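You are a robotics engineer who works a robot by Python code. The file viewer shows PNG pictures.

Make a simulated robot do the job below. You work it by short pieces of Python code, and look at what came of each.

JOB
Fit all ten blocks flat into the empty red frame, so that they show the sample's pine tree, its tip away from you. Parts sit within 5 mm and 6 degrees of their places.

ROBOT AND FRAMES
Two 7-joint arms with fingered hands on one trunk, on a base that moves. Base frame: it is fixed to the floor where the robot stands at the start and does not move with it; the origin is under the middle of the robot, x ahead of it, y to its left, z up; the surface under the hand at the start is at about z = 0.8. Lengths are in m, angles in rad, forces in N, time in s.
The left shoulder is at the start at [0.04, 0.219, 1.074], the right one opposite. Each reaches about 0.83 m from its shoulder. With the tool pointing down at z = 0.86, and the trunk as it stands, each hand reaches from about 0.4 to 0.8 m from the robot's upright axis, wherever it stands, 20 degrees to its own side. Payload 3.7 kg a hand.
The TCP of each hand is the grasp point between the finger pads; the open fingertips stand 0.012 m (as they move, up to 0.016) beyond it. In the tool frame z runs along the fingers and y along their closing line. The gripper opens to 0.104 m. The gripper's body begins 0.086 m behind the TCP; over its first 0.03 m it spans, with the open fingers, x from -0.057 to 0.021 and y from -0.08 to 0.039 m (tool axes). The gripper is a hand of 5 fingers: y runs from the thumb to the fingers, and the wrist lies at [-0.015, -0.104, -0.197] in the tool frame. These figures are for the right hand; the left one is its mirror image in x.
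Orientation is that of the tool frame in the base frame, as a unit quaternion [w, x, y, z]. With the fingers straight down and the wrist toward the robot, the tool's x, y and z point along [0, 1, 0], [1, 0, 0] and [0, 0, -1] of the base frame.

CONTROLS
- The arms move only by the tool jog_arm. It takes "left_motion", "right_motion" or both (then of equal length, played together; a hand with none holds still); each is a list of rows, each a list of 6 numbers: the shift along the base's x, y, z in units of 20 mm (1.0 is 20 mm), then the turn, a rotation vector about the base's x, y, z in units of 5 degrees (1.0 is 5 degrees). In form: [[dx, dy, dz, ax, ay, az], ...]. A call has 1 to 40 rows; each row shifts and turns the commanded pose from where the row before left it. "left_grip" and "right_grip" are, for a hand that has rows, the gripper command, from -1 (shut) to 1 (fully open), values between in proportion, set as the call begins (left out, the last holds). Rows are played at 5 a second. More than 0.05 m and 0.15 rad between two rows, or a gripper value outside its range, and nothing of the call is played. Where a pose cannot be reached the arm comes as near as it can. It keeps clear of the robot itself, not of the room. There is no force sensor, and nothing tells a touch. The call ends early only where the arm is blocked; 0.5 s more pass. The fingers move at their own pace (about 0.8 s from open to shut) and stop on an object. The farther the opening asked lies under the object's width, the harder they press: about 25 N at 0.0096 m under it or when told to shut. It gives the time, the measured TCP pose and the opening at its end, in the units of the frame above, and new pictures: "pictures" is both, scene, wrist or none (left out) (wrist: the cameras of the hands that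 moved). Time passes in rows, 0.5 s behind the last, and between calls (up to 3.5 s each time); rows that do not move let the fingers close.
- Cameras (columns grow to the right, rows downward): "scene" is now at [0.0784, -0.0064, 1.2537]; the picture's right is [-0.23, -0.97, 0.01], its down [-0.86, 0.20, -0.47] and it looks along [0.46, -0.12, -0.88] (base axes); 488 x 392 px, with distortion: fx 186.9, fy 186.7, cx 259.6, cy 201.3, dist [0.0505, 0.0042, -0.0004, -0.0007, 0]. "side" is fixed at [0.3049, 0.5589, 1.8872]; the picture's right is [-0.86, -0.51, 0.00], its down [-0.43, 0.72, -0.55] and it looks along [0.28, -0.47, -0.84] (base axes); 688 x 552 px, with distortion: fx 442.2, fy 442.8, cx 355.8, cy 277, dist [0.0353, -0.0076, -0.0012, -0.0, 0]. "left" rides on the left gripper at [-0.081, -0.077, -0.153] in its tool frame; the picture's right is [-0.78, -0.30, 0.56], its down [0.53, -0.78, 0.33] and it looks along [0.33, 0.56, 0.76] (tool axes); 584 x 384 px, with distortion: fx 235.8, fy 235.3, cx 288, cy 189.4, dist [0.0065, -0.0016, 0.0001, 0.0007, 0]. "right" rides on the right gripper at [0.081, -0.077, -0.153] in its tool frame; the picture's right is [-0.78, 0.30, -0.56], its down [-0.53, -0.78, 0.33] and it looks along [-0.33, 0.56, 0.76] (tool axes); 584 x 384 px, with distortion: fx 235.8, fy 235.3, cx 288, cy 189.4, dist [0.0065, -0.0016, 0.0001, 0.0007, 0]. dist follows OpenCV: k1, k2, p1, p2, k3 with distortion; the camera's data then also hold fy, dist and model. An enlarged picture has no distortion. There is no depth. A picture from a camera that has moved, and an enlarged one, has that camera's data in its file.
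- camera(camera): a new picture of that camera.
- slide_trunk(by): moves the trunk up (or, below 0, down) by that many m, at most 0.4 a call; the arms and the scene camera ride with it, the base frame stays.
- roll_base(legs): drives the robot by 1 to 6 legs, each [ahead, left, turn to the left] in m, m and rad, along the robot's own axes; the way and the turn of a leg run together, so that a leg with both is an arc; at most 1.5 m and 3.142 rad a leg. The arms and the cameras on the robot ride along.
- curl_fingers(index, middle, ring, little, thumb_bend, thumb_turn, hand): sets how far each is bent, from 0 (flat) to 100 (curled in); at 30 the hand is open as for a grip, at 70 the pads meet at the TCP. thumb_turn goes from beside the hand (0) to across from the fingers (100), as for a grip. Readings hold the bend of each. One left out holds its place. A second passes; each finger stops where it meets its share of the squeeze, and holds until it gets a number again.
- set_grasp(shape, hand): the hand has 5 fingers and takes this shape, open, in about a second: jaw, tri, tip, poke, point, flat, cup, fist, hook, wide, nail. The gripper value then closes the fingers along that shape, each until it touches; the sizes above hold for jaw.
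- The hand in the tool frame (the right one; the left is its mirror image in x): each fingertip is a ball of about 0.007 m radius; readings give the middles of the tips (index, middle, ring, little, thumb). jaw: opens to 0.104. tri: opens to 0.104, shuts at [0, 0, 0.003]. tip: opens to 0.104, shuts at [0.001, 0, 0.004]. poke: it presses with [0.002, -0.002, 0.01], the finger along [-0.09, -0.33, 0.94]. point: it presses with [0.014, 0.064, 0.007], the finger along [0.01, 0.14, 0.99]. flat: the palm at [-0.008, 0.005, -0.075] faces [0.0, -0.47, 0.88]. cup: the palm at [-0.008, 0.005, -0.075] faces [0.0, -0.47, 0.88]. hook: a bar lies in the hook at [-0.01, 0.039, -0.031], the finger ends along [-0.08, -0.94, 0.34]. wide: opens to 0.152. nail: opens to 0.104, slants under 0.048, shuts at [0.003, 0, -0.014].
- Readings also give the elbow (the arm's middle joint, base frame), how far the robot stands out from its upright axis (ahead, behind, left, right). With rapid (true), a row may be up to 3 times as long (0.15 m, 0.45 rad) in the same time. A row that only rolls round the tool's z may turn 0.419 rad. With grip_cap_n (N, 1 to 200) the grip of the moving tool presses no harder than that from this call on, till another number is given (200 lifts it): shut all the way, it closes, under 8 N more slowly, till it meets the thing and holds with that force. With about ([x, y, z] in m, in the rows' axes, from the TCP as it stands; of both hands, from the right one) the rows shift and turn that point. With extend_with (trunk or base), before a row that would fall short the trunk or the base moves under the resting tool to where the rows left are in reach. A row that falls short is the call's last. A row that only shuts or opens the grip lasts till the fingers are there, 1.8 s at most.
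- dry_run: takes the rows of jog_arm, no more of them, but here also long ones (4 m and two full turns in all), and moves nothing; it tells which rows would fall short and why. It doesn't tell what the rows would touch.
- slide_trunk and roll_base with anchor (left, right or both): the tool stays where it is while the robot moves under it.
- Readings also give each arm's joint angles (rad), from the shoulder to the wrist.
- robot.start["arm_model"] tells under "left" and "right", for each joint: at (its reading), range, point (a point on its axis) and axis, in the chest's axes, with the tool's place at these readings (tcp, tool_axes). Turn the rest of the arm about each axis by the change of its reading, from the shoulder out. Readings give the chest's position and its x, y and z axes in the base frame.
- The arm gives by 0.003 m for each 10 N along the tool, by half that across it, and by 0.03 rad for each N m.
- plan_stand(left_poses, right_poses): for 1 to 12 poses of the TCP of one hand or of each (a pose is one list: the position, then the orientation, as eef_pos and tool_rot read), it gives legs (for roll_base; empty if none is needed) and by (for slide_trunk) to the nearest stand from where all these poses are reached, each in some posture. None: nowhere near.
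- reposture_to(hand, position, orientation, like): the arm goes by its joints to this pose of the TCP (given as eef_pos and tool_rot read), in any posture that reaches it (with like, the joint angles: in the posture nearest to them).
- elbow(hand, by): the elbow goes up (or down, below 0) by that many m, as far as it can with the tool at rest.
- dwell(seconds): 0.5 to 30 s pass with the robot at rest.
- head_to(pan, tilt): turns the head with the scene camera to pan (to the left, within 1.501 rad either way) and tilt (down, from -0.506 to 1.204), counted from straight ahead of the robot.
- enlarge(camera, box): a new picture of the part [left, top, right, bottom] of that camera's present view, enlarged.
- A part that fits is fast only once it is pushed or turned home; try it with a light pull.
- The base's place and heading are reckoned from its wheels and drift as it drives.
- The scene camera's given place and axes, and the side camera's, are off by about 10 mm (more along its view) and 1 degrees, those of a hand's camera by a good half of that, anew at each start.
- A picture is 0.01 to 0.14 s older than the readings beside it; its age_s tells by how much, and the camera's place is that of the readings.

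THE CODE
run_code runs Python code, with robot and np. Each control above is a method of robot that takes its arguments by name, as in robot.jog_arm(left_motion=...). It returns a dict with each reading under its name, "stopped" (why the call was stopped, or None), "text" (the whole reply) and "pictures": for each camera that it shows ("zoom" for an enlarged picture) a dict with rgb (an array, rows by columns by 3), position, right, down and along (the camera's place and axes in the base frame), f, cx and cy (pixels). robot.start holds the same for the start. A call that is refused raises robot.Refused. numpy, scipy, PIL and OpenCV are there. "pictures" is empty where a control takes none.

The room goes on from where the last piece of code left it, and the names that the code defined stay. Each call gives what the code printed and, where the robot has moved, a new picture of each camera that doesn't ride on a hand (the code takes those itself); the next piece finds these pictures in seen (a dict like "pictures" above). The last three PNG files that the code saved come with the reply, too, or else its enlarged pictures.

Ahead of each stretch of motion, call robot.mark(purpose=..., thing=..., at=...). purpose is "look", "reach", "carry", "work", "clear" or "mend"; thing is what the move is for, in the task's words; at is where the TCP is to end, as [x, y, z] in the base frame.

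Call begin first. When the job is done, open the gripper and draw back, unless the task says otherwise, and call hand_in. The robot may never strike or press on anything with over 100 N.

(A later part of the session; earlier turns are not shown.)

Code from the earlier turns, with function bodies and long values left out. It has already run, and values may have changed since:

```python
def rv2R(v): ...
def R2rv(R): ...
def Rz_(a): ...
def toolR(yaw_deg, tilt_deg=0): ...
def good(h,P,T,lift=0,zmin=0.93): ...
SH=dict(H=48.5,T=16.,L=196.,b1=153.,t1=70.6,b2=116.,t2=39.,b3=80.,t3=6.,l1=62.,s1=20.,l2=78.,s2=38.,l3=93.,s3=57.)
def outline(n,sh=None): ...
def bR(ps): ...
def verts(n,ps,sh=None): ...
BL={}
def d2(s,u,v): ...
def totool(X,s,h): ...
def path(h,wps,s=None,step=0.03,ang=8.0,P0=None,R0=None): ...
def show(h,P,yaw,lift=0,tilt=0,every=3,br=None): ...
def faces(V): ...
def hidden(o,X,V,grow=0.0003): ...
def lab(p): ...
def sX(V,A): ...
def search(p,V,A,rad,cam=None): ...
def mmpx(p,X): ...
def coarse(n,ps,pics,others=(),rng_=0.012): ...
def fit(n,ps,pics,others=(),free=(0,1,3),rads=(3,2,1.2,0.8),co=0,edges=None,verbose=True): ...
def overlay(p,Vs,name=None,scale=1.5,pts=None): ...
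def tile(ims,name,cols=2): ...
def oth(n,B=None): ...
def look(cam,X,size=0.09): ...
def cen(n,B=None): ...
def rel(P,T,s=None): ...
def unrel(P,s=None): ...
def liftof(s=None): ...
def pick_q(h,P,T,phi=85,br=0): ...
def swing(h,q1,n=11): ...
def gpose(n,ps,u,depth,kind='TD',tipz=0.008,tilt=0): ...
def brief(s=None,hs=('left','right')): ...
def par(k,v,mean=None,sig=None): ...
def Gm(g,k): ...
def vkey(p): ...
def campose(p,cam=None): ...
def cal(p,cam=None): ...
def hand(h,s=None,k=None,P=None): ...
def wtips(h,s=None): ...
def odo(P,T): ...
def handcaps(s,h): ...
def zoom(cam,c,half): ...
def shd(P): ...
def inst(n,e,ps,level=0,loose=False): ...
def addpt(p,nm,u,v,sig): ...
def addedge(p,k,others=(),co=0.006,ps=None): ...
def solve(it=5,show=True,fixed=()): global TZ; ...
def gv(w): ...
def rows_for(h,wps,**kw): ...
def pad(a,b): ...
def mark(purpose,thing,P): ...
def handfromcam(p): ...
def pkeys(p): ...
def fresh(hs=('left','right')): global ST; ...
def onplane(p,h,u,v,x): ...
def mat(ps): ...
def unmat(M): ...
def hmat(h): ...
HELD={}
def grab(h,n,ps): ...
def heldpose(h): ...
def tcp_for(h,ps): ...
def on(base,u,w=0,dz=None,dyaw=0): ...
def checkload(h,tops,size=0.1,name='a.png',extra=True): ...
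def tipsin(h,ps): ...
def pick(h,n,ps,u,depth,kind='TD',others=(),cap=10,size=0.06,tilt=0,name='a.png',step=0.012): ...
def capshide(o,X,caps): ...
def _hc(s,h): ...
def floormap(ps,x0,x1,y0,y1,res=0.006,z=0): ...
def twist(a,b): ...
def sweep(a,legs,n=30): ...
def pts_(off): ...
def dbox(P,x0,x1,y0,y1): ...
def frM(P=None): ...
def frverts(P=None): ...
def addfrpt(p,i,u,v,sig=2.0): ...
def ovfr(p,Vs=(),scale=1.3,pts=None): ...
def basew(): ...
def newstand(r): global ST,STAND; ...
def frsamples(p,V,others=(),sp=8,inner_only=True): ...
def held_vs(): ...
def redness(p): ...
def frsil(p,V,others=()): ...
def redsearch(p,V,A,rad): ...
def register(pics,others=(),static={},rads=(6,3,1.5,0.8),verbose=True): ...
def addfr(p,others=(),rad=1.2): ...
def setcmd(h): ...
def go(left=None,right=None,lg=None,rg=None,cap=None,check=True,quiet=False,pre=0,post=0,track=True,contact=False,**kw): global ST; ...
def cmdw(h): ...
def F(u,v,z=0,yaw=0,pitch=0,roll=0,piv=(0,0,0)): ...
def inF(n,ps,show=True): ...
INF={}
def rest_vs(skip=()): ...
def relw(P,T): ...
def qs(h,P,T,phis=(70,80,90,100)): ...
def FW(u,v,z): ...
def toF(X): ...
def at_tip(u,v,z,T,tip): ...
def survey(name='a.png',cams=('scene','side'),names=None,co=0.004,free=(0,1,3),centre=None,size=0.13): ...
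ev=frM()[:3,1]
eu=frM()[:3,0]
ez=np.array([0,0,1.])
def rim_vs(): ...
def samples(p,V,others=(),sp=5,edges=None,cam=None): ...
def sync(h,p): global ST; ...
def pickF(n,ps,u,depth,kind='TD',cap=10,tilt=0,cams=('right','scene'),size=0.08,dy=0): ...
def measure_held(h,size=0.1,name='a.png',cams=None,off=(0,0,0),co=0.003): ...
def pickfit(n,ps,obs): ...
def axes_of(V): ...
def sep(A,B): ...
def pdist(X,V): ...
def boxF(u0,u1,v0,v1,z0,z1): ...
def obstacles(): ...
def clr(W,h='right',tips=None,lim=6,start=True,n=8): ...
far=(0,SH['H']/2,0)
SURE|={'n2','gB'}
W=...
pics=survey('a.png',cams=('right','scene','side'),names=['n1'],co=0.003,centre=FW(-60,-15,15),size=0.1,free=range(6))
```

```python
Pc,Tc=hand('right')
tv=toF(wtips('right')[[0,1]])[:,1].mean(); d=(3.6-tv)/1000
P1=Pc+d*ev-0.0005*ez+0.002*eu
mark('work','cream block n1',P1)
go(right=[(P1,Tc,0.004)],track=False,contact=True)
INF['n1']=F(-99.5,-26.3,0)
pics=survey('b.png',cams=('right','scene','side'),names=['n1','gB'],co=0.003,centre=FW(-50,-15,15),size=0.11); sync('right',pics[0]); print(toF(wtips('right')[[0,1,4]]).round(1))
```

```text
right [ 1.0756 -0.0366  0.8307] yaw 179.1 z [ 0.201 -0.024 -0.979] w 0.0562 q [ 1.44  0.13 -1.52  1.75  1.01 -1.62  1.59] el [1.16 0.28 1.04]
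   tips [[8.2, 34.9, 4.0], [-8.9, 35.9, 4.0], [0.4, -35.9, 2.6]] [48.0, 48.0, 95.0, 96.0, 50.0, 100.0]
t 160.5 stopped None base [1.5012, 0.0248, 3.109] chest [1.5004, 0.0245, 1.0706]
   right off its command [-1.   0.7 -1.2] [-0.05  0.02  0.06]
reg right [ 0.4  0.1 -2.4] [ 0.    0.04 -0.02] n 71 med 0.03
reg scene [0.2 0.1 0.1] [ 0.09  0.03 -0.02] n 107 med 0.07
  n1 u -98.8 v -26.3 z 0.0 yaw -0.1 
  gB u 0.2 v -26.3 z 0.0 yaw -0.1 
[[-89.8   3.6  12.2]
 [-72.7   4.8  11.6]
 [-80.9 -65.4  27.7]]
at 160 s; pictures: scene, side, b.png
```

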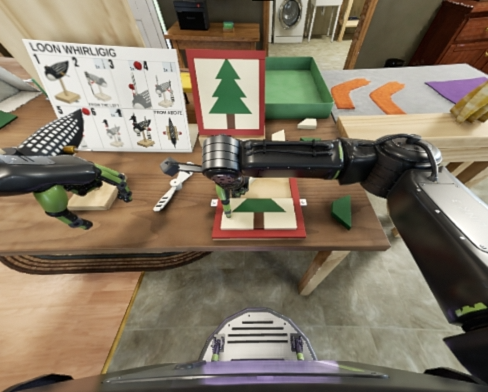

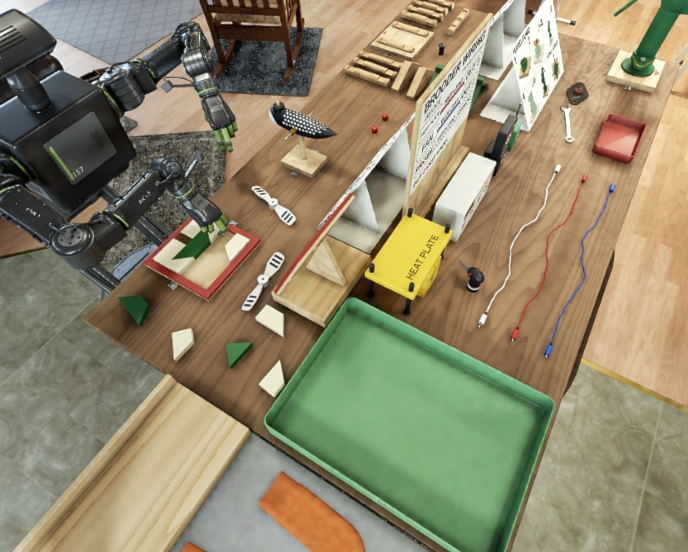

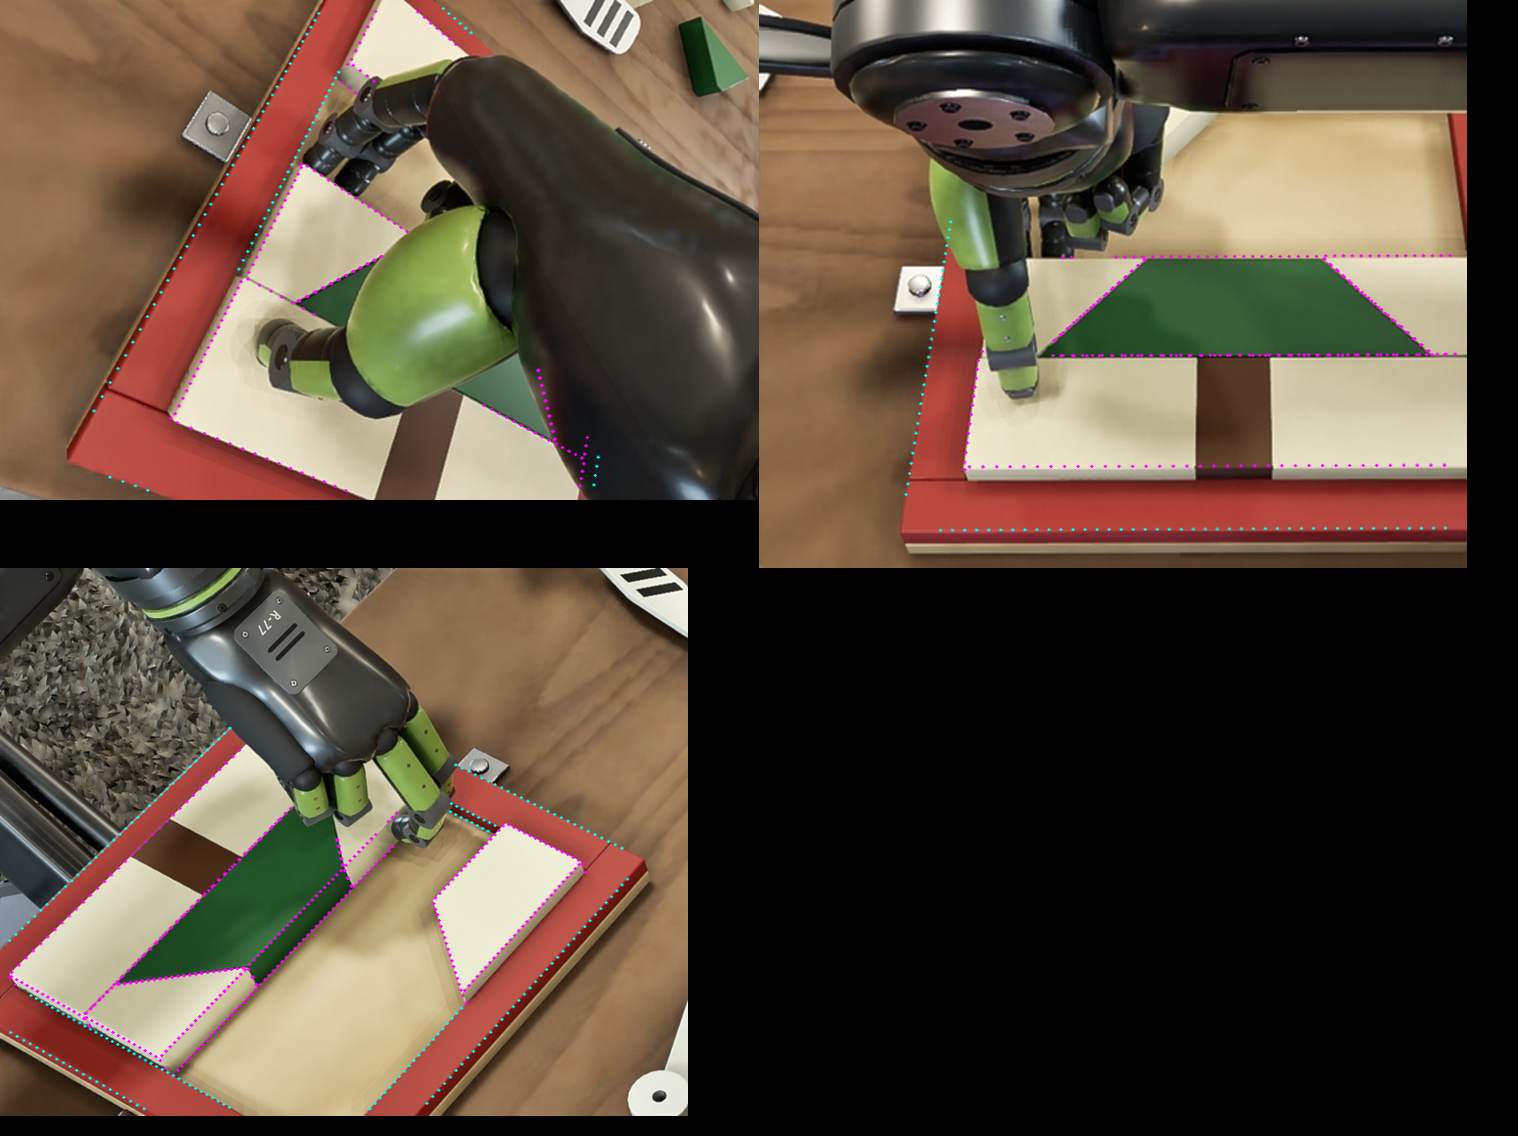

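```python
SURE|={'n1'}
print(BL); print(SH)
```

```text
{'gM': array([1.13670550e+00, 3.42201898e-01, 8.01678666e-01, 4.44468083e+00,
       2.87449726e-04, 1.96401601e-04]), 'c1': array([ 9.76228803e-01,  3.37598674e-01,  8.01666816e-01,  8.26230365e-01,
       -2.13640359e-05,  2.02345191e-04]), 'gT': array([ 8.21144643e-01,  3.09444690e-01,  8.01596492e-01, -8.01881775e-02,
        3.89531897e-04, -1.72194166e-04]), 'c2': array([ 8.30049183e-01,  1.82804473e-01,  8.01575682e-01,  1.53651236e+00,
       -4.83741425e-05,  2.10566039e-04]), 'c3': array([ 6.84378705e-01,  3.53487572e-01,  8.01682370e-01, -9.18702462e-02,
       -3.58581411e-04,  3.50446255e-05]), 'n1': array([ 0.18084747, -0.01841803,  0.81849644, -1.49417095,  0.        ,
        0.        ]), 'n2': array([ 3.27621929e-01, -2.78228553e-01,  8.01565187e-01, -1.80304228e+00,
       -1.32506454e-04,  2.43765955e-04]), 'n3': array([ 2.19473899e-01, -3.73630357e-01,  8.01525529e-01,  1.56437219e+00,
       -1.47737375e-05,  1.26366971e-04]), 'bar': array([ 0.18723403, -0.23861543,  0.80159727,  1.49765196,  0.        ,
        0.        ]), 'gB': array([ 1.83082689e-01, -1.87922509e-02,  8.01559655e-01, -1.48701292e+00,
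        4.58526001e-04,  1.08660713e-05])}
{'H': np.float64(49.159131318836785), 'T': np.float64(17.0666212385804), 'L': np.float64(199.2774731035583), 'b1': np.float64(154.02543969095987), 't1': np.float64(71.77020964425282), 'b2': np.float64(117.6951012870223), 't2': np.float64(38.86904210300783), 'b3': np.float64(81.83583704141888), 't3': np.float64(7.434890891379982), 'l1': np.float64(62.972206607764534), 's1': np.float64(21.401174375048708), 'l2': np.float64(78.53984840842149), 's2': np.float64(39.32352754813179), 'l3': np.float64(94.66723233818836), 's3': np.float64(57.57928992878976)}
at 160 s; pictures: none, as the robot has not moved
```

```python
def relb(b,P,T): R=Rz_(-b[2]); return R@(np.array(P)-[b[0],b[1],0]),R@T
def nsol(b,P,T,lift=0,h='right'):
    s=good(h,*relb(b,P,T),lift); return s[s[:,8]==0] if len(s) else s
def cen(n,ps):
    o=outline(n); x,y=o[:,0],o[:,1]; x1,y1=np.roll(x,-1),np.roll(y,-1); cr=x*y1-x1*y; c=np.array([((x+x1)*cr).sum(),((y+y1)*cr).sum()])/(3*cr.sum()); return ps[:3]+bR(ps)@[c[0],c[1],0.016]
HOME={'c3':F(-99.5,23.3),'gM':F(0,23.1),'c1':F(99.5,23.1),'c2':F(99.8,75.4),'gT':F(0,75)}
def ymap(b,lift=0):
    print('stand',np.round(b,2),'lift',lift); yaws=np.arange(-135,256,15); print('          ',''.join('%4d'%y for y in yaws))
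    for n in ('c3','gM','c1','c2','gT'):
        for nm,ps in (('pick',BL[n]),('home',HOME[n])):
            print('%3s %4s  '%(n,nm),''.join('%4d'%len(nsol(b,cen(n,ps),toolR(180+y),lift)) for y in yaws))
for b,l in (((1.558,0.10,np.pi),0),((1.40,0.10,np.pi),0),((1.36,0.06,np.pi),0),((1.36,0.0,np.radians(150)),0),((1.40,0.08,np.radians(160)),0)): ymap(np.array(b),l)
```

```text
stand [1.56 0.1  3.14] lift 0
           -135-120-105 -90 -75 -60 -45 -30 -15   0  15  30  45  60  75  90 105 120 135 150 165 180 195 210 225 240 255
 c3 pick      0   0   0   0   0   0   0   0   0   0   0   0   0   0   0   0   0   0   0   0   0   0   0   0   0   0   0
 c3 home      0   0   0   3   7  11  15  18  22  21  20  20  19  20  18  17  17  20  22  20   0   0   0   0   0   0   0
 gM pick      0   0   8   8   9   9  12  13  12  11  10  11  13  15  17  19  20  16  15  14  13  10   8   7   0   0   8
 gM home      0   2   9  11  12  14  16  19  20  20  19  18  18  17  16  16  16  17  19  17  14  11   9   5   0   2   9
 c1 pick      0   0  30  21  21  19  17  17  17  18  20  29  40  44  55  55   0   0   0   0   0   0   0   0   0   0  30
 c1 home      0   3  10  11  11  14  14  17  18  17  16  15  16  16  16  16  16  17  18  16  14  12   9   5   0   3  10
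 c2 pick      0   0   0   0   0   0   0   0   0   0   0   0   0   0   0   0   0   0   0   0   0   0   0   0   0   0   0
 c2 home      0   7   9  11  13  14  17  20  18  18  17  17  17  17  17  17  20  22  22  21   0   0   0   0   0   7   9
 gT pick      0   0   0   0   0   0   0   0   0   0   0   0   0   0   0   0   0   0   0   0   0   0   0   0   0   0   0
 gT home      0   0   7  11  12  15  17  21  20  19  18  18  19  18  18  18  20  23  21   0   0   0   0   0   0   0   7
stand [1.4  0.1  3.14] lift 0
           -135-120-105 -90 -75 -60 -45 -30 -15   0  15  30  45  60  75  90 105 120 135 150 165 180 195 210 225 240 255
 c3 pick      0   0   0   0   0   0  56  57  57  57  57  57   0   0   0   0   0   0   0   0   0   0   0   0   0   0   0
 c3 home     11   8   7   0   0   6   9  11  13  17  21  22  22  20  19  17  17  15  15  16  16  16  15  15  11   8   7
 gM pick      8   8   8   0   0   0   0   0   0   0   0   0   0   5   5   8  12  12  11  11  10  10   9   9   8   8   8
 gM home     15  12   9   5   0   3  12  13  16  19  22  20  18  17  16  16  15  14  15  15  16  16  15  16  15  12   9
 c1 pick      0   1   8   8  10  10  13  13  12  11  12  13  16  18  20  22  24  19  14  17  15  12   9   3   0   1   8
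 c1 home     14  12   8   5   2   4  15  17  17   0   0   0  13  13  13  14  14  14  16  16  17  16  15  14  14  12   8
 c2 pick      0   0   0  28  30  25  22  20  20  18  18  19  20  22  39  54   0   0   0   0   0   0   0   0   0   0   0
 c2 home     12   8   2   2   7  14  15  16  17  18  16  15  15  14  14  14  15  15  15  17  16  15  14  13  12   8   2
 gT pick      0  32  15  14  15  19  18  17  16  16  16  18  23  34  44  51  55   0   0   0   0   0   0   0   0  32  15
 gT home     13   9   4   1   4  13  13  16  19  22  20  18  17  16  16  15  15  15  15  16  17  15  14  14  13   9   4
stand [1.36 0.06 3.14] lift 0
           -135-120-105 -90 -75 -60 -45 -30 -15   0  15  30  45  60  75  90 105 120 135 150 165 180 195 210 225 240 255
 c3 pick      0   0   0   0  55  46  36  30  33  39  47  57  56   0   0   0   0   0   0   0   0   0   0   0   0   0   0
 c3 home     15  12  10   7   1   0   4  11  13  16  20  22  22  19  18  17  15  16  15  15  16  16  16  16  15  12  10
 gM pick      6   6   0   0   0   0   0   0   0   0   0   0   0  11  18  16  18  16  13  10   7   7   7   6   6   6   0
 gM home     16  14  12   9   6   0   0   9   0   0   0   0   0   0  14  14  15  15  15  15  17  17  17  16  16  14  12
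 c1 pick      0   0   7   7   8   9  12  11   9  11  12  15  18  20  22  22  15  15  17  19  14  11   8   5   0   0   7
 c1 home     14  13  11   9   3   0   0   0   0   0   0   0   0   0  10  12  13  13  14  15  16  15  15  14  14  13  11
 c2 pick      0   9  11  12  14  17  19  19  17  17  16  17  17  18  21  27  41  46   0   0   0   0   0   0   0   9  11
 c2 home     12  10   7   0   2   9  14  14   0   0   0   0  12  12  13  13  13  14  16  16  16  15  14  13  12  10   7
 gT pick     10   9  10  11  13  16  16  15  15  14  16  17  22  34  32  33  31  28  16   0   0   0   0  17  10   9  10
 gT home     14  12   8   5   2   4  14  16  17  20  18  16  15  15  15  15  15  14  15  16  16  16  16  15  14  12   8
stand [1.36 0.   2.62] lift 0
           -135-120-105 -90 -75 -60 -45 -30 -15   0  15  30  45  60  75  90 105 120 135 150 165 180 195 210 225 240 255
 c3 pick      0   0   0   0   0   0   0   0   0   0   0   0   0   0   0   0   0   0   0   0   0   0   0   0   0   0   0
 c3 home      0   0   0   0   0   0   0   0   0  19  20  21  21  21  20  20  18  17  16  17  15  12   7   3   0   0   0
 gM pick      0   0  10  10  10  12  12  11  10   9   9  10  11  12  12  14  15  14  13  12  11  10   9   6   0   0  10
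 gM home      9   6   0   0   9  10  12  15  20  22  22  20  19  17  16  15  16  15  16  17  15  15  13  10   9   6   0
 c1 pick     10  11  12  14  17  18  17  17  16  16  16  17  16  18  21  23  25  20   0   0   0   1   6   8  10  11  12
 c1 home      8   1   1   5  13  15  16  20  21  19  17  16  16  15  15  15  15  15  17  16  15  15  15  10   8   1   1
 c2 pick      0   0   0   0   0   0  21  25  24  24  25  29  27   0   0   0   0   0   0   0   0   0   0   0   0   0   0
 c2 home      2   1   6  11  12  15  18  22  21  19  18  17  17  16  15  15  16  16  17  15  14  14  11   8   2   1   6
 gT pick      0   0   0   0  27  28  24  22  22  22  24  33  37   0   0   0   0   0   0   0   0   0   0   0   0   0   0
 gT home      5   0   0   7   9  11  13  18  21  22  22  20  19  17  17  15  16  16  17  16  14  13  10   8   5   0   0
stand [1.4  0.08 2.79] lift 0
           -135-120-105 -90 -75 -60 -45 -30 -15   0  15  30  45  60  75  90 105 120 135 150 165 180 195 210 225 240 255
 c3 pick      0   0   0   0   0   0   0   0   0   0   0   0   0   0   0   0   0   0   0   0   0   0   0   0   0   0   0
 c3 home      0   0   0   0   0   0   0   6  12  16  18  19  20  20  22  20  17  16  17  18  16   8   0   0   0   0   0
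 gM pick      8   3   0   1  11  11   0   0   0   0  10  10  11  11  12  13  13  15  16  14  13  12  10  11   8   3   0
 gM home      6   4   0   0   5   7  10  12  17  20  21  22  21  19  18  18  16  15  16  16  16  14  12   8   6   4   0
 c1 pick      9  10  12  13  14  17  18  16  15  15  16  16  16  16  16  19  22  19  17  11   7   0   0   4   9  10  12
 c1 home      9   5   0   2  11  12  14  17  21  23  20  18  17  17  15  15  15  15  16  17  16  14  15  13   9   5   0
 c2 pick      0   0   0   0   0   0  12  25  27  26  26  30  29   0   0   0   0   0   0   0   0   0   0   0   0   0   0
 c2 home      4   0   2   9  11  12  15  19  22  21  20  19  18  17  16  15  16  17  17  16  15  13  12  10   4   0   2
 gT pick      0   0   0   0  27  29  23  22  21  21  22  24  34  54   0   0   0   0   0   0   0   0   0   0   0   0   0
 gT home      1   0   0   3   6   8  11  15  19  20  21  22  20  20  18  16  17  16  18  17  15  12   8   4   1   0   0
at 160 s; pictures: none, as the robot has not moved
```

```python
def hover_meas(n,cams=('right','scene','side'),size=0.08,co=0.004,name='b.png'):
    h='right'; ps=BL[n]; pics=[]; oth=[verts(k,BL[k]) for k in LOOSE if k!=n]+rest_vs()
    for cam in cams:
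        p=look(cam,verts(n,ps).mean(0),size)
        if cam!='side':
            stat={k:v for k,v in INF.items() if k in SURE}
            try: register([p,look(cam,frM()[:3,3],0.14)],rest_vs(stat),static=stat)
            except Exception as e: print('no reg',cam,e)
        if cam==h: sync(h,p)
        pics.append(p)
    for p in pics:
        try: q=fit(n,ps,[p],oth,co=co,rads=(2,1.2,0.8),verbose=False); print('  ',p['cam'],((q-ps)[:2]*1000).round(1),np.degrees(q[3]-ps[3]).round(1))
        except Exception as e: print('  ',p['cam'],'not seen')
    q=fit(n,ps,pics[:1],oth,co=co,rads=(2,1.2,0.8)); print('  tips',(tipsin(h,q)*1000).round(1).tolist())
    tile([ovfr(p,[verts(n,q)]+oth,scale={'side':0.9,'scene':1.3}.get(p['cam'],1.2),pts=wtips(h)) for p in pics],name); return q,pics
LOOSE=['gM','c1','c2','c3','gT']
Pc,Tc=hand('right'); Pg,Tg=gpose('gM',BL['gM'],0,0.0045,'TD',tipz=0.0037)
def slerp(A,B,a): return rv2R(a*R2rv(B@A.T))@A
W=[(Pc+0.006*ev+0.008*ez,Tc,0.01),(Pc+0.010*ev+0.030*ez+0.02*eu,slerp(Tc,Tg,0.06),0.022),(Pg+[0,-0.035,0.05],slerp(Tc,Tg,0.95),0.04),(Pg+[0,0,0.024],Tg,0.018)]
clr(W); mark('reach','green block gM',Pg)
go(right=W,rg=gv(0.059),track=False)
q,pics=hover_meas('gM')
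```

```text
leg 1 idx/n1 -0.9 mid/n1 0.3 idx/rimL 4.3 th/bar 4.6 mid/floor 5.6
 leg 2 
 leg 3 
 leg 4 
right [1.0893 0.2764 0.8421] yaw -107.4 z [ 0.005  0.001 -1.   ] w 0.0574 q [ 1.24  1.21 -1.28  1.89  1.87 -1.08 -0.73] el [1.35 0.54 1.04]
   tips [[8.6, 36.0, 4.3], [-8.9, 35.9, 4.0], [-0.1, -37.0, 3.7]] [48.0, 47.0, 95.0, 96.0, 49.0, 100.0]
t 164.4 stopped None base [1.5013, 0.0248, 3.109] chest [1.5004, 0.0264, 1.0753]
   right off its command [ 0.2 -2.1 -0.4] [ 0.06 -0.28 -0.16]
reg right [-0.5  0.5  0.9] [-0.05  0.26 -0.04] n 397 med 0.14
reg scene [ 0.3 -1.   0.6] [ 0.06  0.02 -0.04] n 666 med 0.10
   right [-0.4 -0.6] -0.0
   scene [0.  0.2] 0.1
   side [-0.3  0.3] 0.1
gM [1.1363 0.3416 0.8017] [254.6   0.    0. ]  right n88/88 med0.19
  tips [[-9.5, 39.0, 34.9], [8.0, 38.8, 35.2], [-1.1, -34.1, 35.6]]
at 164 s; pictures: scene, side, b.png
```

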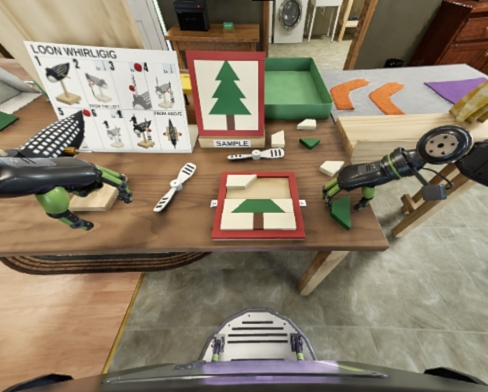

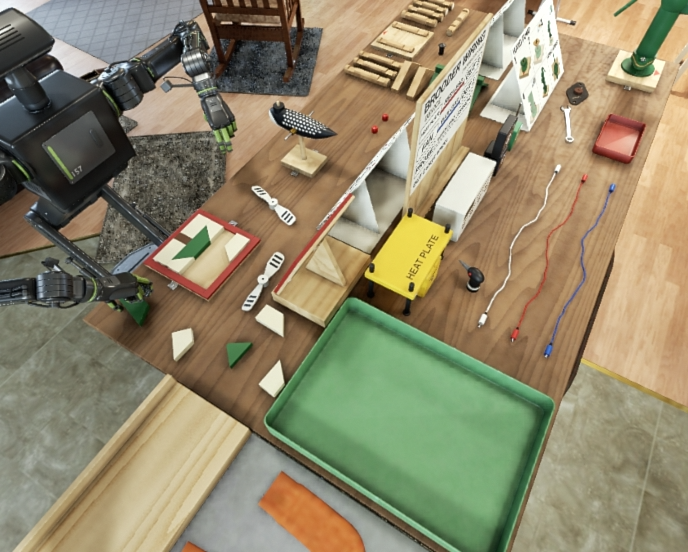

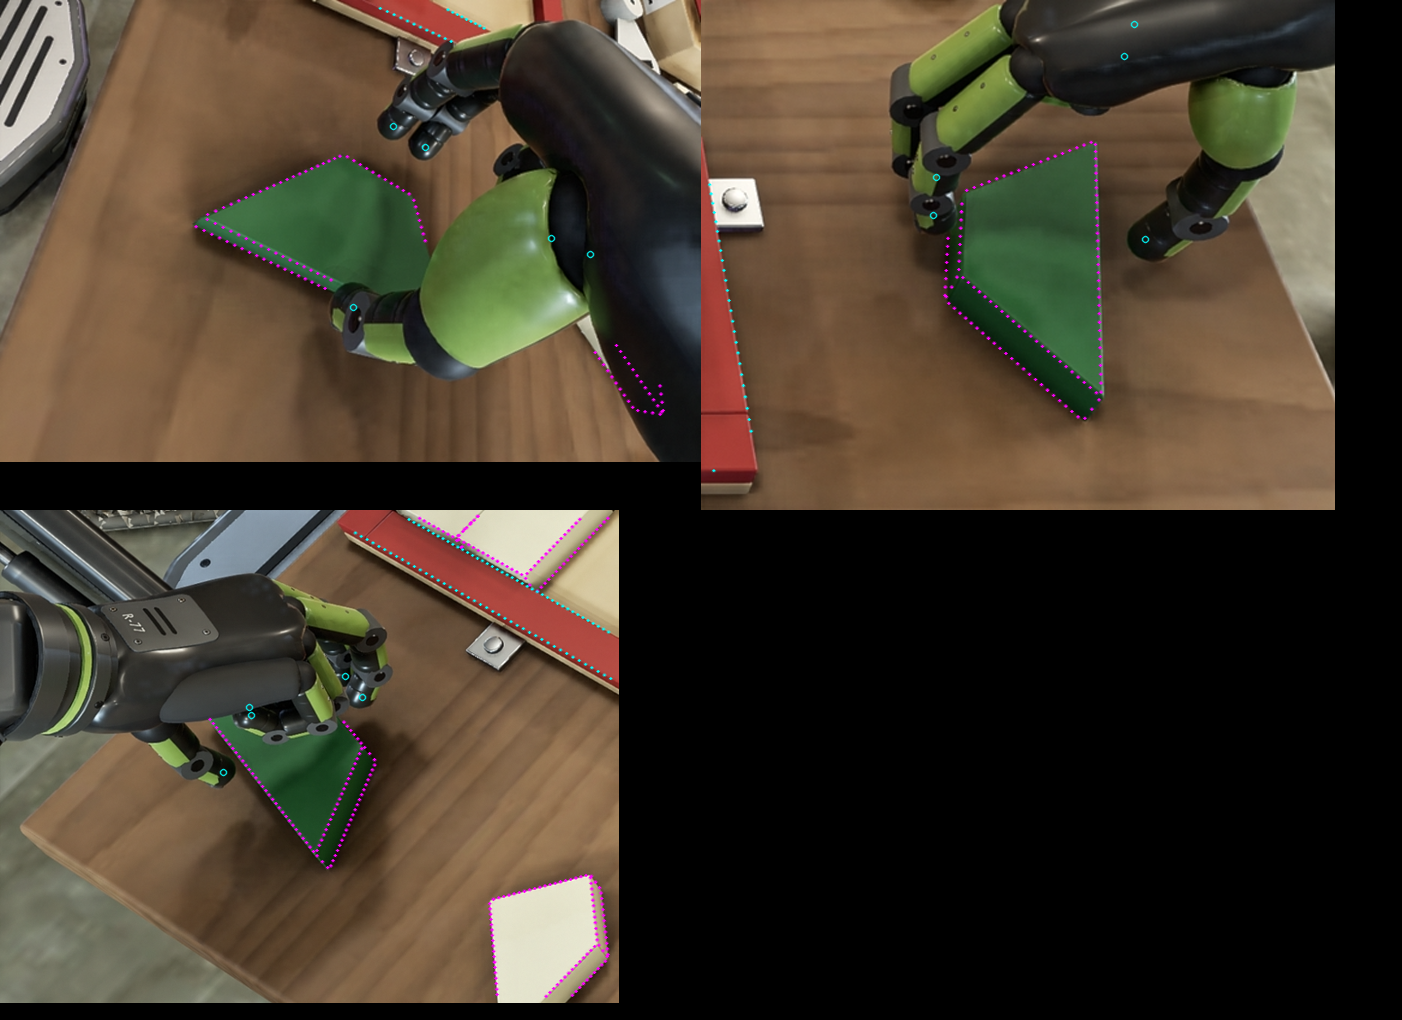

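```python
q=pickF('gM',q,0.0,0.0045,dy=0.0005)
survey('b.png',cams=('scene','side'));
```

```text
right [1.0891 0.2801 0.817 ] yaw -107.0 z [-0.002  0.002 -1.   ] w 0.0574 q [ 1.18  1.21 -1.29  1.88  1.85 -1.03 -0.78] el [1.35 0.54 1.03]
   tips [[8.6, 36.0, 4.3], [-8.9, 35.9, 4.0], [-0.1, -37.0, 3.7]] [48.0, 47.0, 95.0, 96.0, 49.0, 100.0]
t 165.4 stopped None base [1.5013, 0.0248, 3.109] chest [1.5005, 0.0265, 1.0753]
   right off its command [ 0.3 -0.4 -1.1] [0.19 0.12 0.01]
gM [1.1369 0.3424 0.8017] [254.6   0.    0. ]  right n88/89 med0.31 scene n124/129 med0.18
  moved [0.6 0.7] tips [[-7.7, 36.4, 11.6], [9.8, 36.4, 12.0], [1.3, -36.6, 12.3]]
right [1.0892 0.2801 0.8173] yaw -107.0 z [-0.002  0.003 -1.   ] w 0.0452 q [ 1.18  1.21 -1.29  1.88  1.85 -1.03 -0.78] el [1.35 0.54 1.03]
   tips [[8.6, 30.4, 4.5], [-9.5, 29.3, 4.3], [-0.1, -29.4, 3.5]] [52.0, 52.0, 97.0, 97.0, 53.0, 100.0]
t 166.5 stopped None base [1.5013, 0.0248, 3.109] chest [1.5005, 0.0265, 1.0753]
gM [1.1369 0.3426 0.8017] [254.3   0.    0. ]  right n81/81 med0.30 scene n121/122 med0.21
  moved [-0.   0.2] tips [[-7.9, 31.0, 11.8], [10.2, 30.0, 12.1], [1.4, -28.7, 12.9]]
reg scene [-0.2 -0.2  0.2] [ 0.13  0.06 -0.09] n 247 med 0.05
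  bar u -0.3 v -75.8 z 0.0 yaw 0.1 
  gB u 0.3 v -26.2 z 0.0 yaw 0.0 
  n3 u -100.0 v 75.3 z 0.0 yaw 0.1 
  n2 u 98.9 v -26.4 z 0.0 yaw -0.3 
  n1 u -99.0 v -26.2 z 0.0 yaw 0.0
at 167 s; pictures: scene, side, a.png, b.png
```

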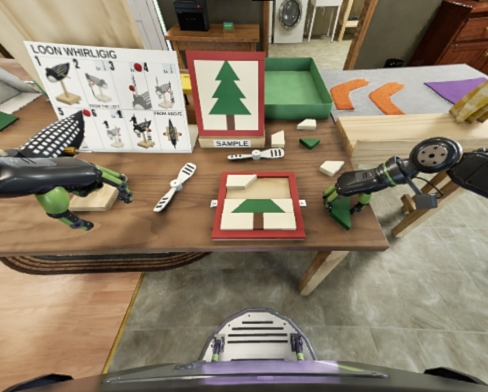

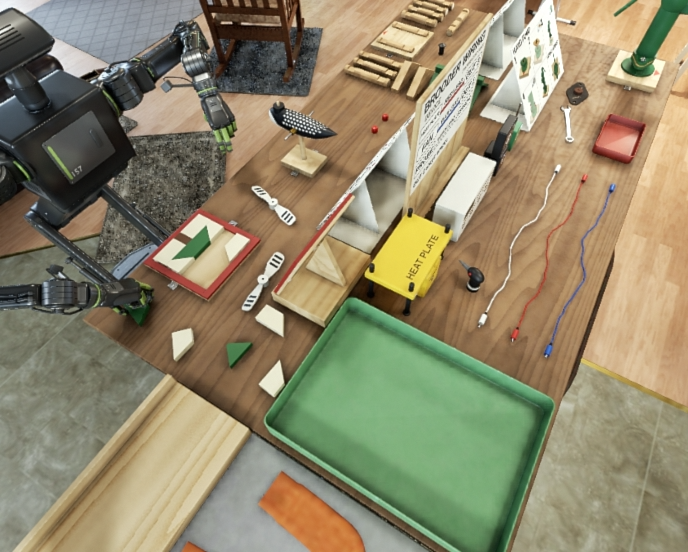

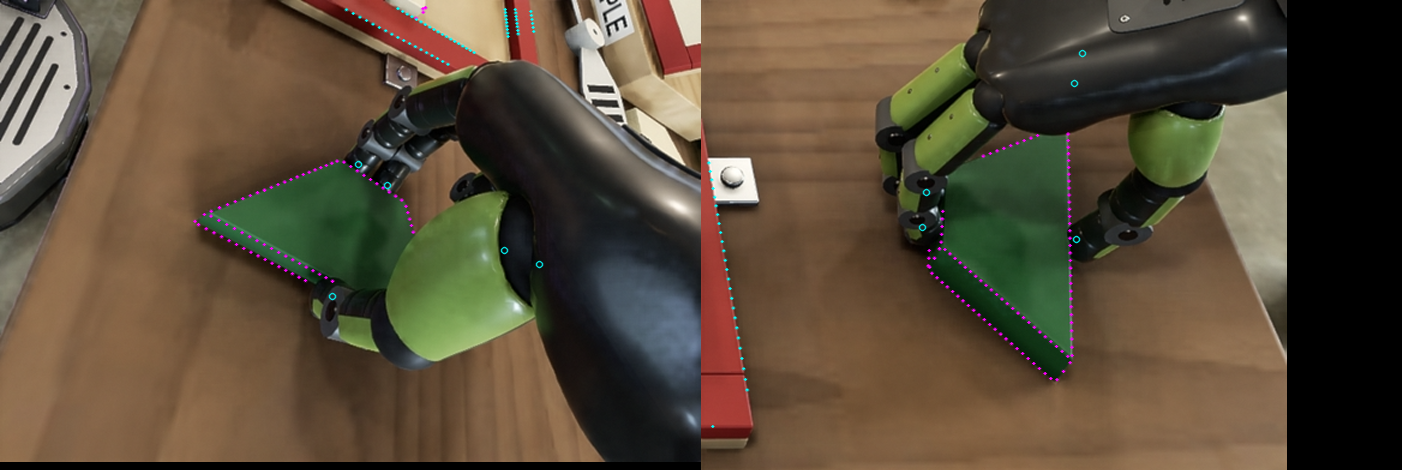

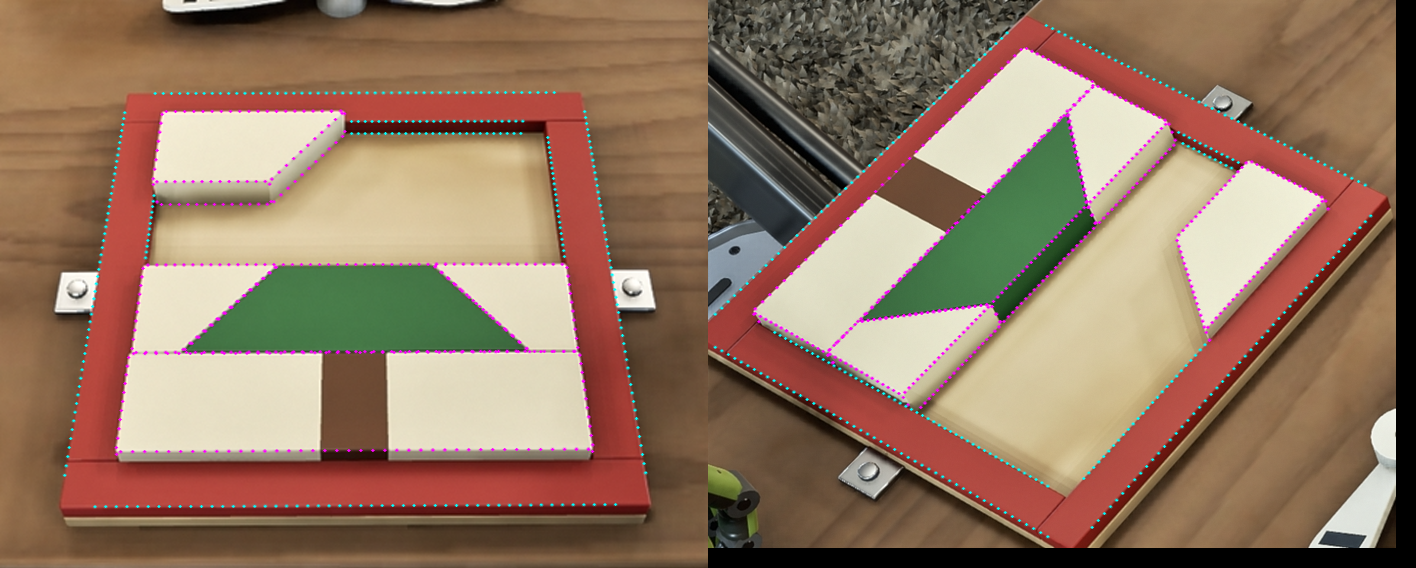

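```python
LOOSE.remove('gM')
Pc,Tc=hand('right'); P2,T2=tcp_for('right',F(12,33,30,0,-11,0,far))
W=[(Pc+[0,0,0.018],Tc,0.018),(Pc+[-0.004,-0.02,0.045],slerp(Tc,T2,0.08),0.03),(P2,T2,0.035),(*tcp_for('right',F(2,32,19,0,-13,0,far)),0.015),(*tcp_for('right',F(1.2,30,8,0,-13,0,far)),0.011)]
clr(W+[tcp_for('right',F(1,26,0.6,0,-13,0,far)),tcp_for('right',F(1,22.5,0.6,0,-13,0,far))])
mark('carry','green block gM',tcp_for('right',F(1,22.5,0.6,0,-13,0,far))[0])
go(right=W,track=False)
q,pics=measure_held('right',size=0.1)
```

```text
leg 1 
 leg 2 
 leg 3 
 leg 4 
 leg 5 
 leg 6 blk/floor 0.6 th/gB 1.7 idx/floor 3.7 blk/n2 4.2 mid/floor 4.2 blk/n1 4.2 blk/gB 4.3
 leg 7 blk/floor 0.6 blk/n2 0.7 blk/n1 0.7 blk/gB 0.8 th/gB 1.1 idx/floor 3.7 mid/floor 4.2
right [1.0152 0.0501 0.8389] yaw 178.8 z [ 0.226 -0.009 -0.974] w 0.0436 q [ 1.47  0.34 -1.49  1.69  1.07 -1.52  1.33] el [1.17 0.34 1.05]
   tips [[9.3, 28.8, 3.7], [-8.3, 29.5, 3.9], [-0.1, -29.4, 3.5]] [53.0, 53.0, 100.0, 100.0, 53.0, 100.0]
t 170.6 stopped None base [1.5013, 0.0248, 3.109] chest [1.5001, 0.0245, 1.071]
   right off its command [-0.5 -0.2  0.8] [-0.08 -0.04  0.01]
reg right [ 0.4 -1.1 -2.5] [ 0.11  0.04 -0.06] n 684 med 0.15
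reg scene [ 0.2 -0.1  0.7] [ 0.16  0.02 -0.08] n 1106 med 0.14
gM [1.0739 0.1081 0.8238] [-179.2  -12.4   -0.7]  right n86/88 med0.11 scene n120/121 med0.06 side n59/59 med0.18
  vs expected [-0.7  0.5 -1.3] [ 0.7  0.6 -1.2]
  gM in frame: uvz [ 2.4 31.1 14.3] yaw 0.7 pitch,roll [-12.4  -0.7] bottom corners [[-56.2, 6.3, 18.8], [61.5, 8.0, 20.3], [21.5, 55.4, 9.2], [-17.4, 54.9, 8.8]]
  tips in block [[-8.5, 28.6, 13.6], [9.1, 29.3, 13.1], [0.9, -29.6, 14.3]] in frame [[-6.7, 61.9, 21.3], [10.9, 62.7, 20.9], [3.4, 5.3, 34.6]]
at 171 s; pictures: scene, side, a.png
```

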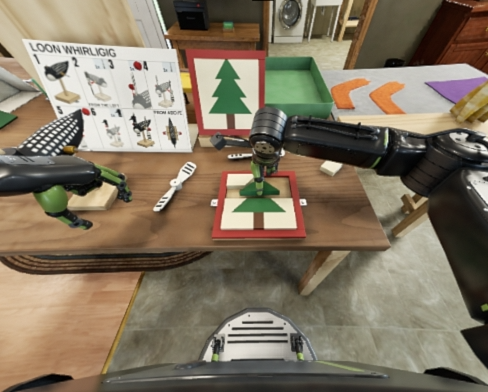

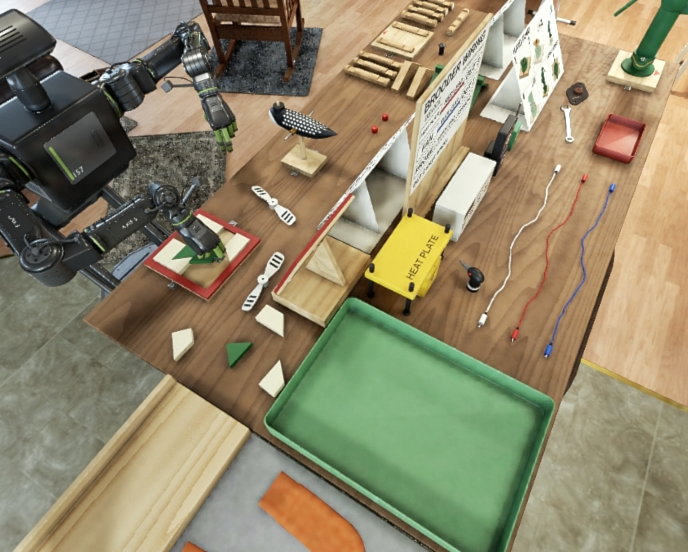

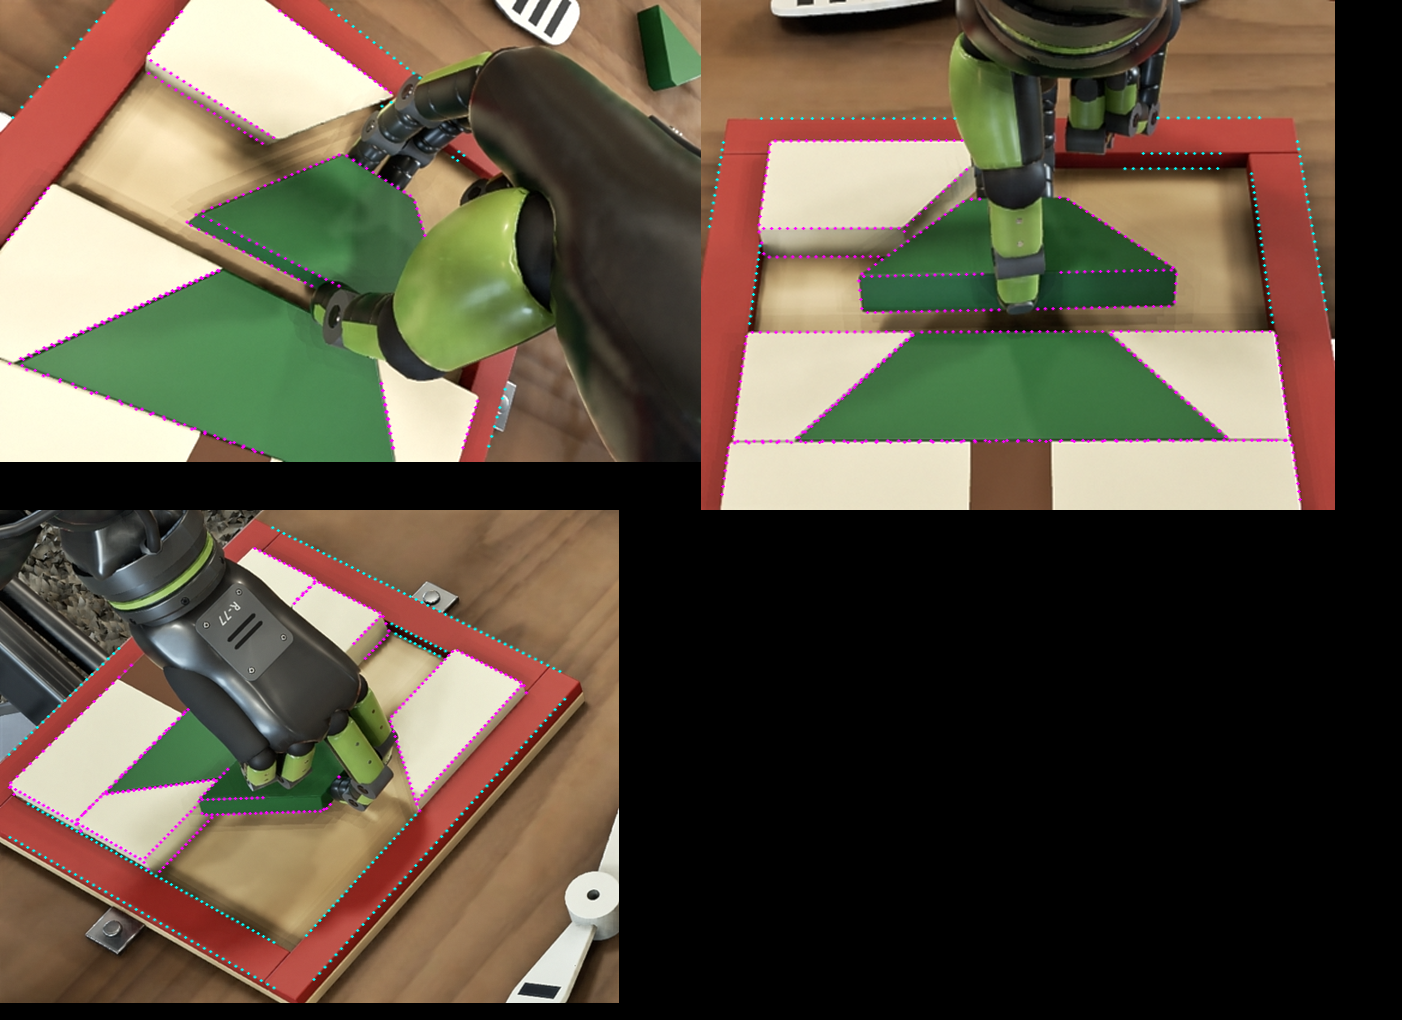

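```python
W=[(*tcp_for('right',F(1.3,27,2.5,0,-11.5,0,far)),0.008),(*tcp_for('right',F(1.0,22.9,0.7,0,-11.5,0,far)),0.005)]
clr(W); go(right=W,track=False,contact=True)
q,pics=measure_held('right',size=0.1)
```

```text
leg 1 blk/floor 2.5 th/gB 3.6 blk/n2 4.9 blk/n1 5.0 blk/gB 5.1
 leg 2 blk/floor 0.7 blk/n2 0.8 blk/n1 0.9 blk/gB 1.0 th/gB 1.4 mid/floor 5.6
right [1.0231 0.0487 0.8305] yaw 178.1 z [ 0.209 -0.023 -0.978] w 0.0436 q [ 1.45  0.36 -1.5   1.74  1.03 -1.52  1.39] el [1.17 0.35 1.04]
   tips [[9.3, 28.8, 3.7], [-8.3, 29.5, 3.9], [-0.1, -29.4, 3.5]] [53.0, 53.0, 100.0, 100.0, 53.0, 100.0]
t 171.6 stopped None base [1.5012, 0.0248, 3.109] chest [1.4999, 0.0245, 1.071]
   right off its command [-0.5  0.7 -0.2] [-0.05  0.02  0.04]
reg right [ 0.9  0.2 -2.3] [ 0.01 -0.02  0.  ] n 774 med 0.17
reg scene [ 0.1 -0.4  0.7] [ 0.13  0.03 -0.07] n 1101 med 0.15
gM [1.0825 0.1079 0.8152] [180.  -11.3  -0.6]  right n67/67 med0.15 scene n79/80 med0.05 side n55/57 med0.21
  vs expected [-0.2  0.1  0. ] [ 0.   0.2 -0.6]
  gM in frame: uvz [ 2.1 22.5  5.6] yaw -0.0 pitch,roll [-11.3  -0.6] bottom corners [[-56.8, -1.6, 9.9], [60.9, -1.6, 11.1], [21.6, 46.6, 1.0], [-17.3, 46.6, 0.6]]
  tips in block [[-8.5, 28.5, 13.5], [9.1, 29.2, 12.9], [1.0, -29.7, 14.3]] in frame [[-6.5, 53.1, 13.2], [11.1, 53.7, 12.6], [2.9, -3.8, 25.5]]
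at 172 s; pictures: scene, side, a.png
```

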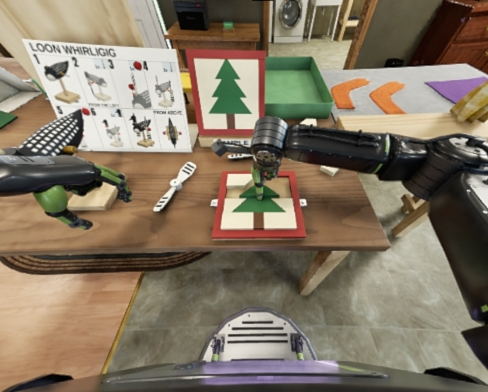

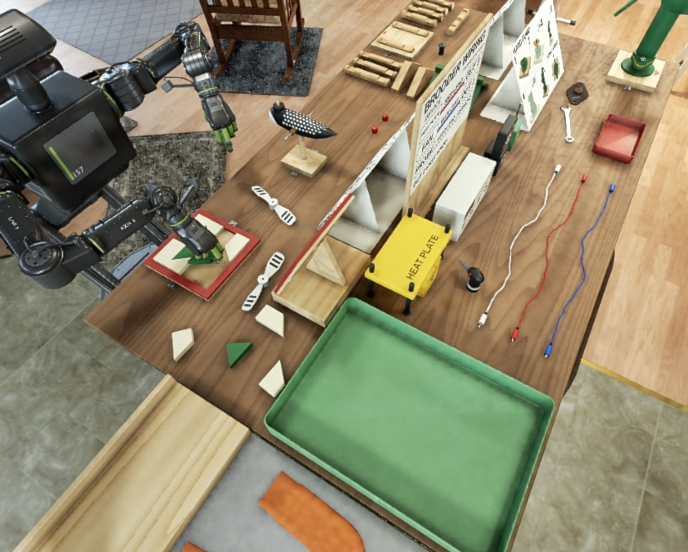

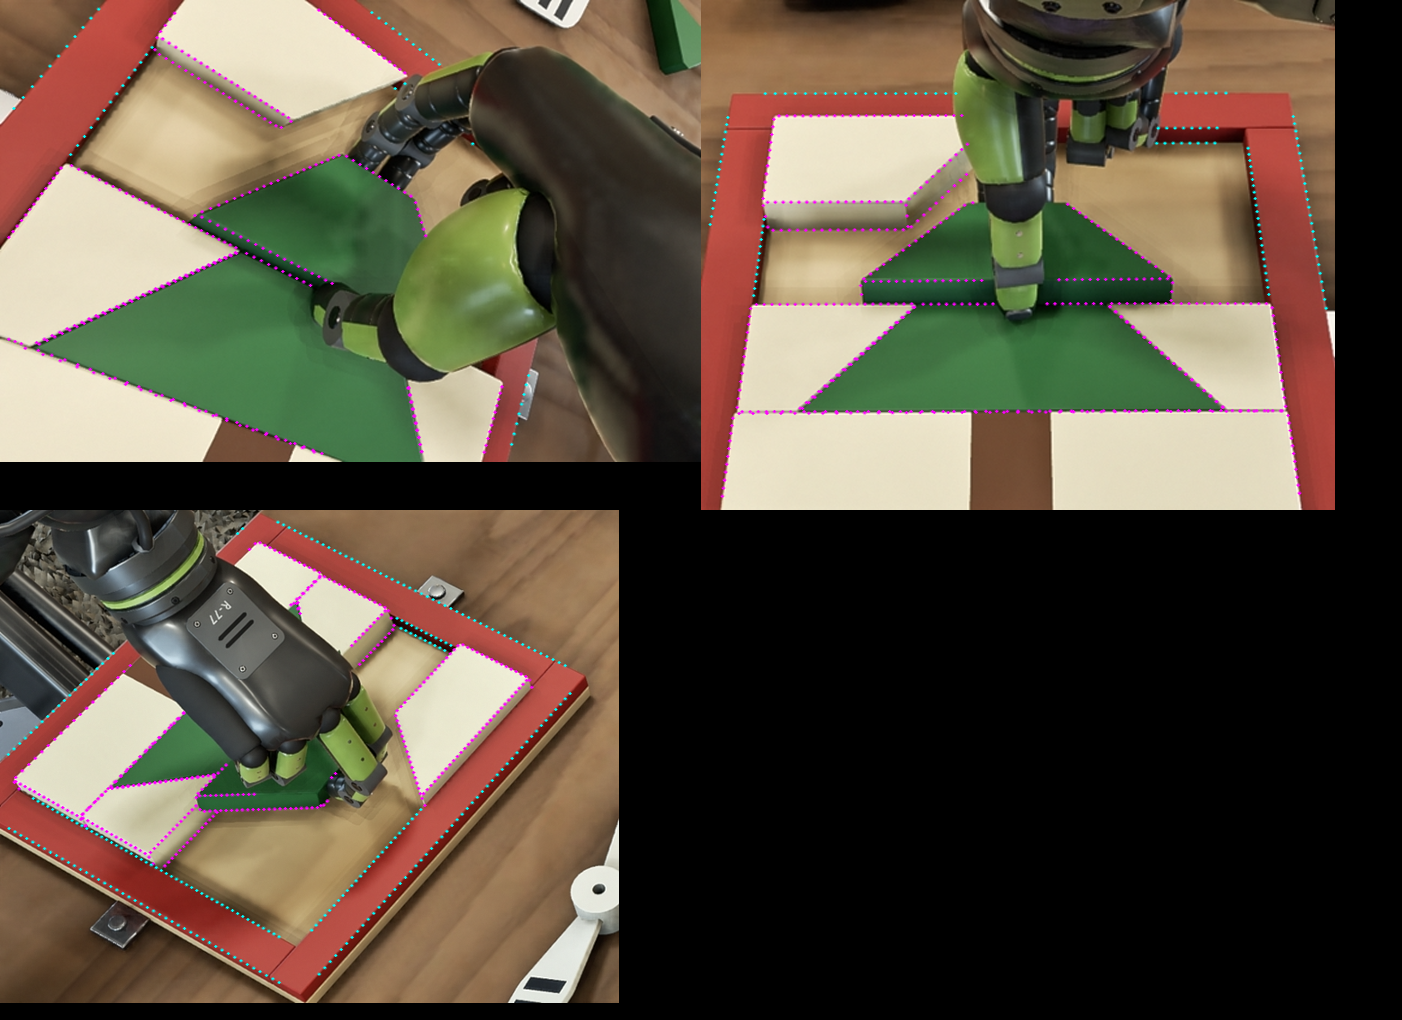

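```python
mark('clear','green block gM',hand('right')[0])
go(right=[],rg=gv(0.056)); HELD.pop('right'); INF['gM']=F(2,24,0)
pics=survey('a.png',cams=('right','scene','side'),names=['gM'],co=0.004,centre=FW(0,25,15),size=0.1,free=range(6)); sync('right',pics[0]); inF('gM',INF['gM']); print(toF(wtips('right')[[0,1,4]]).round(1))
```

```text
right [1.0236 0.0486 0.8303] yaw 178.2 z [ 0.21  -0.023 -0.977] w 0.0561 q [ 1.45  0.36 -1.5   1.74  1.04 -1.52  1.39] el [1.17 0.35 1.04]
   tips [[9.3, 35.1, 3.9], [-7.5, 34.6, 4.2], [-1.0, -35.7, 2.7]] [48.0, 49.0, 96.0, 97.0, 48.0, 100.0]
t 172.9 stopped None base [1.5013, 0.0248, 3.109] chest [1.5002, 0.0246, 1.071]
reg right [ 0.6  0.4 -2.5] [ 0.03  0.05 -0.04] n 159 med 0.09
reg scene [ 0.  -0.2  0.4] [ 0.13  0.04 -0.09] n 327 med 0.09
  gM u 2.2 v 23.5 z -0.2 yaw -0.3 [ 0.7 -0. ]
  gM in frame: uvz [ 2.2 23.5 -0.2] yaw -0.3 pitch,roll [ 0.7 -0. ] bottom corners [[-56.8, -0.8, -0.6], [60.9, -1.4, -0.5], [21.7, 48.0, 0.1], [-17.1, 48.1, 0.1]]
[[ -6.6  58.5  11.7]
 [ 10.2  57.9  11.2]
 [  3.7 -10.5  27.6]]
at 173 s; pictures: scene, side, a.png
```

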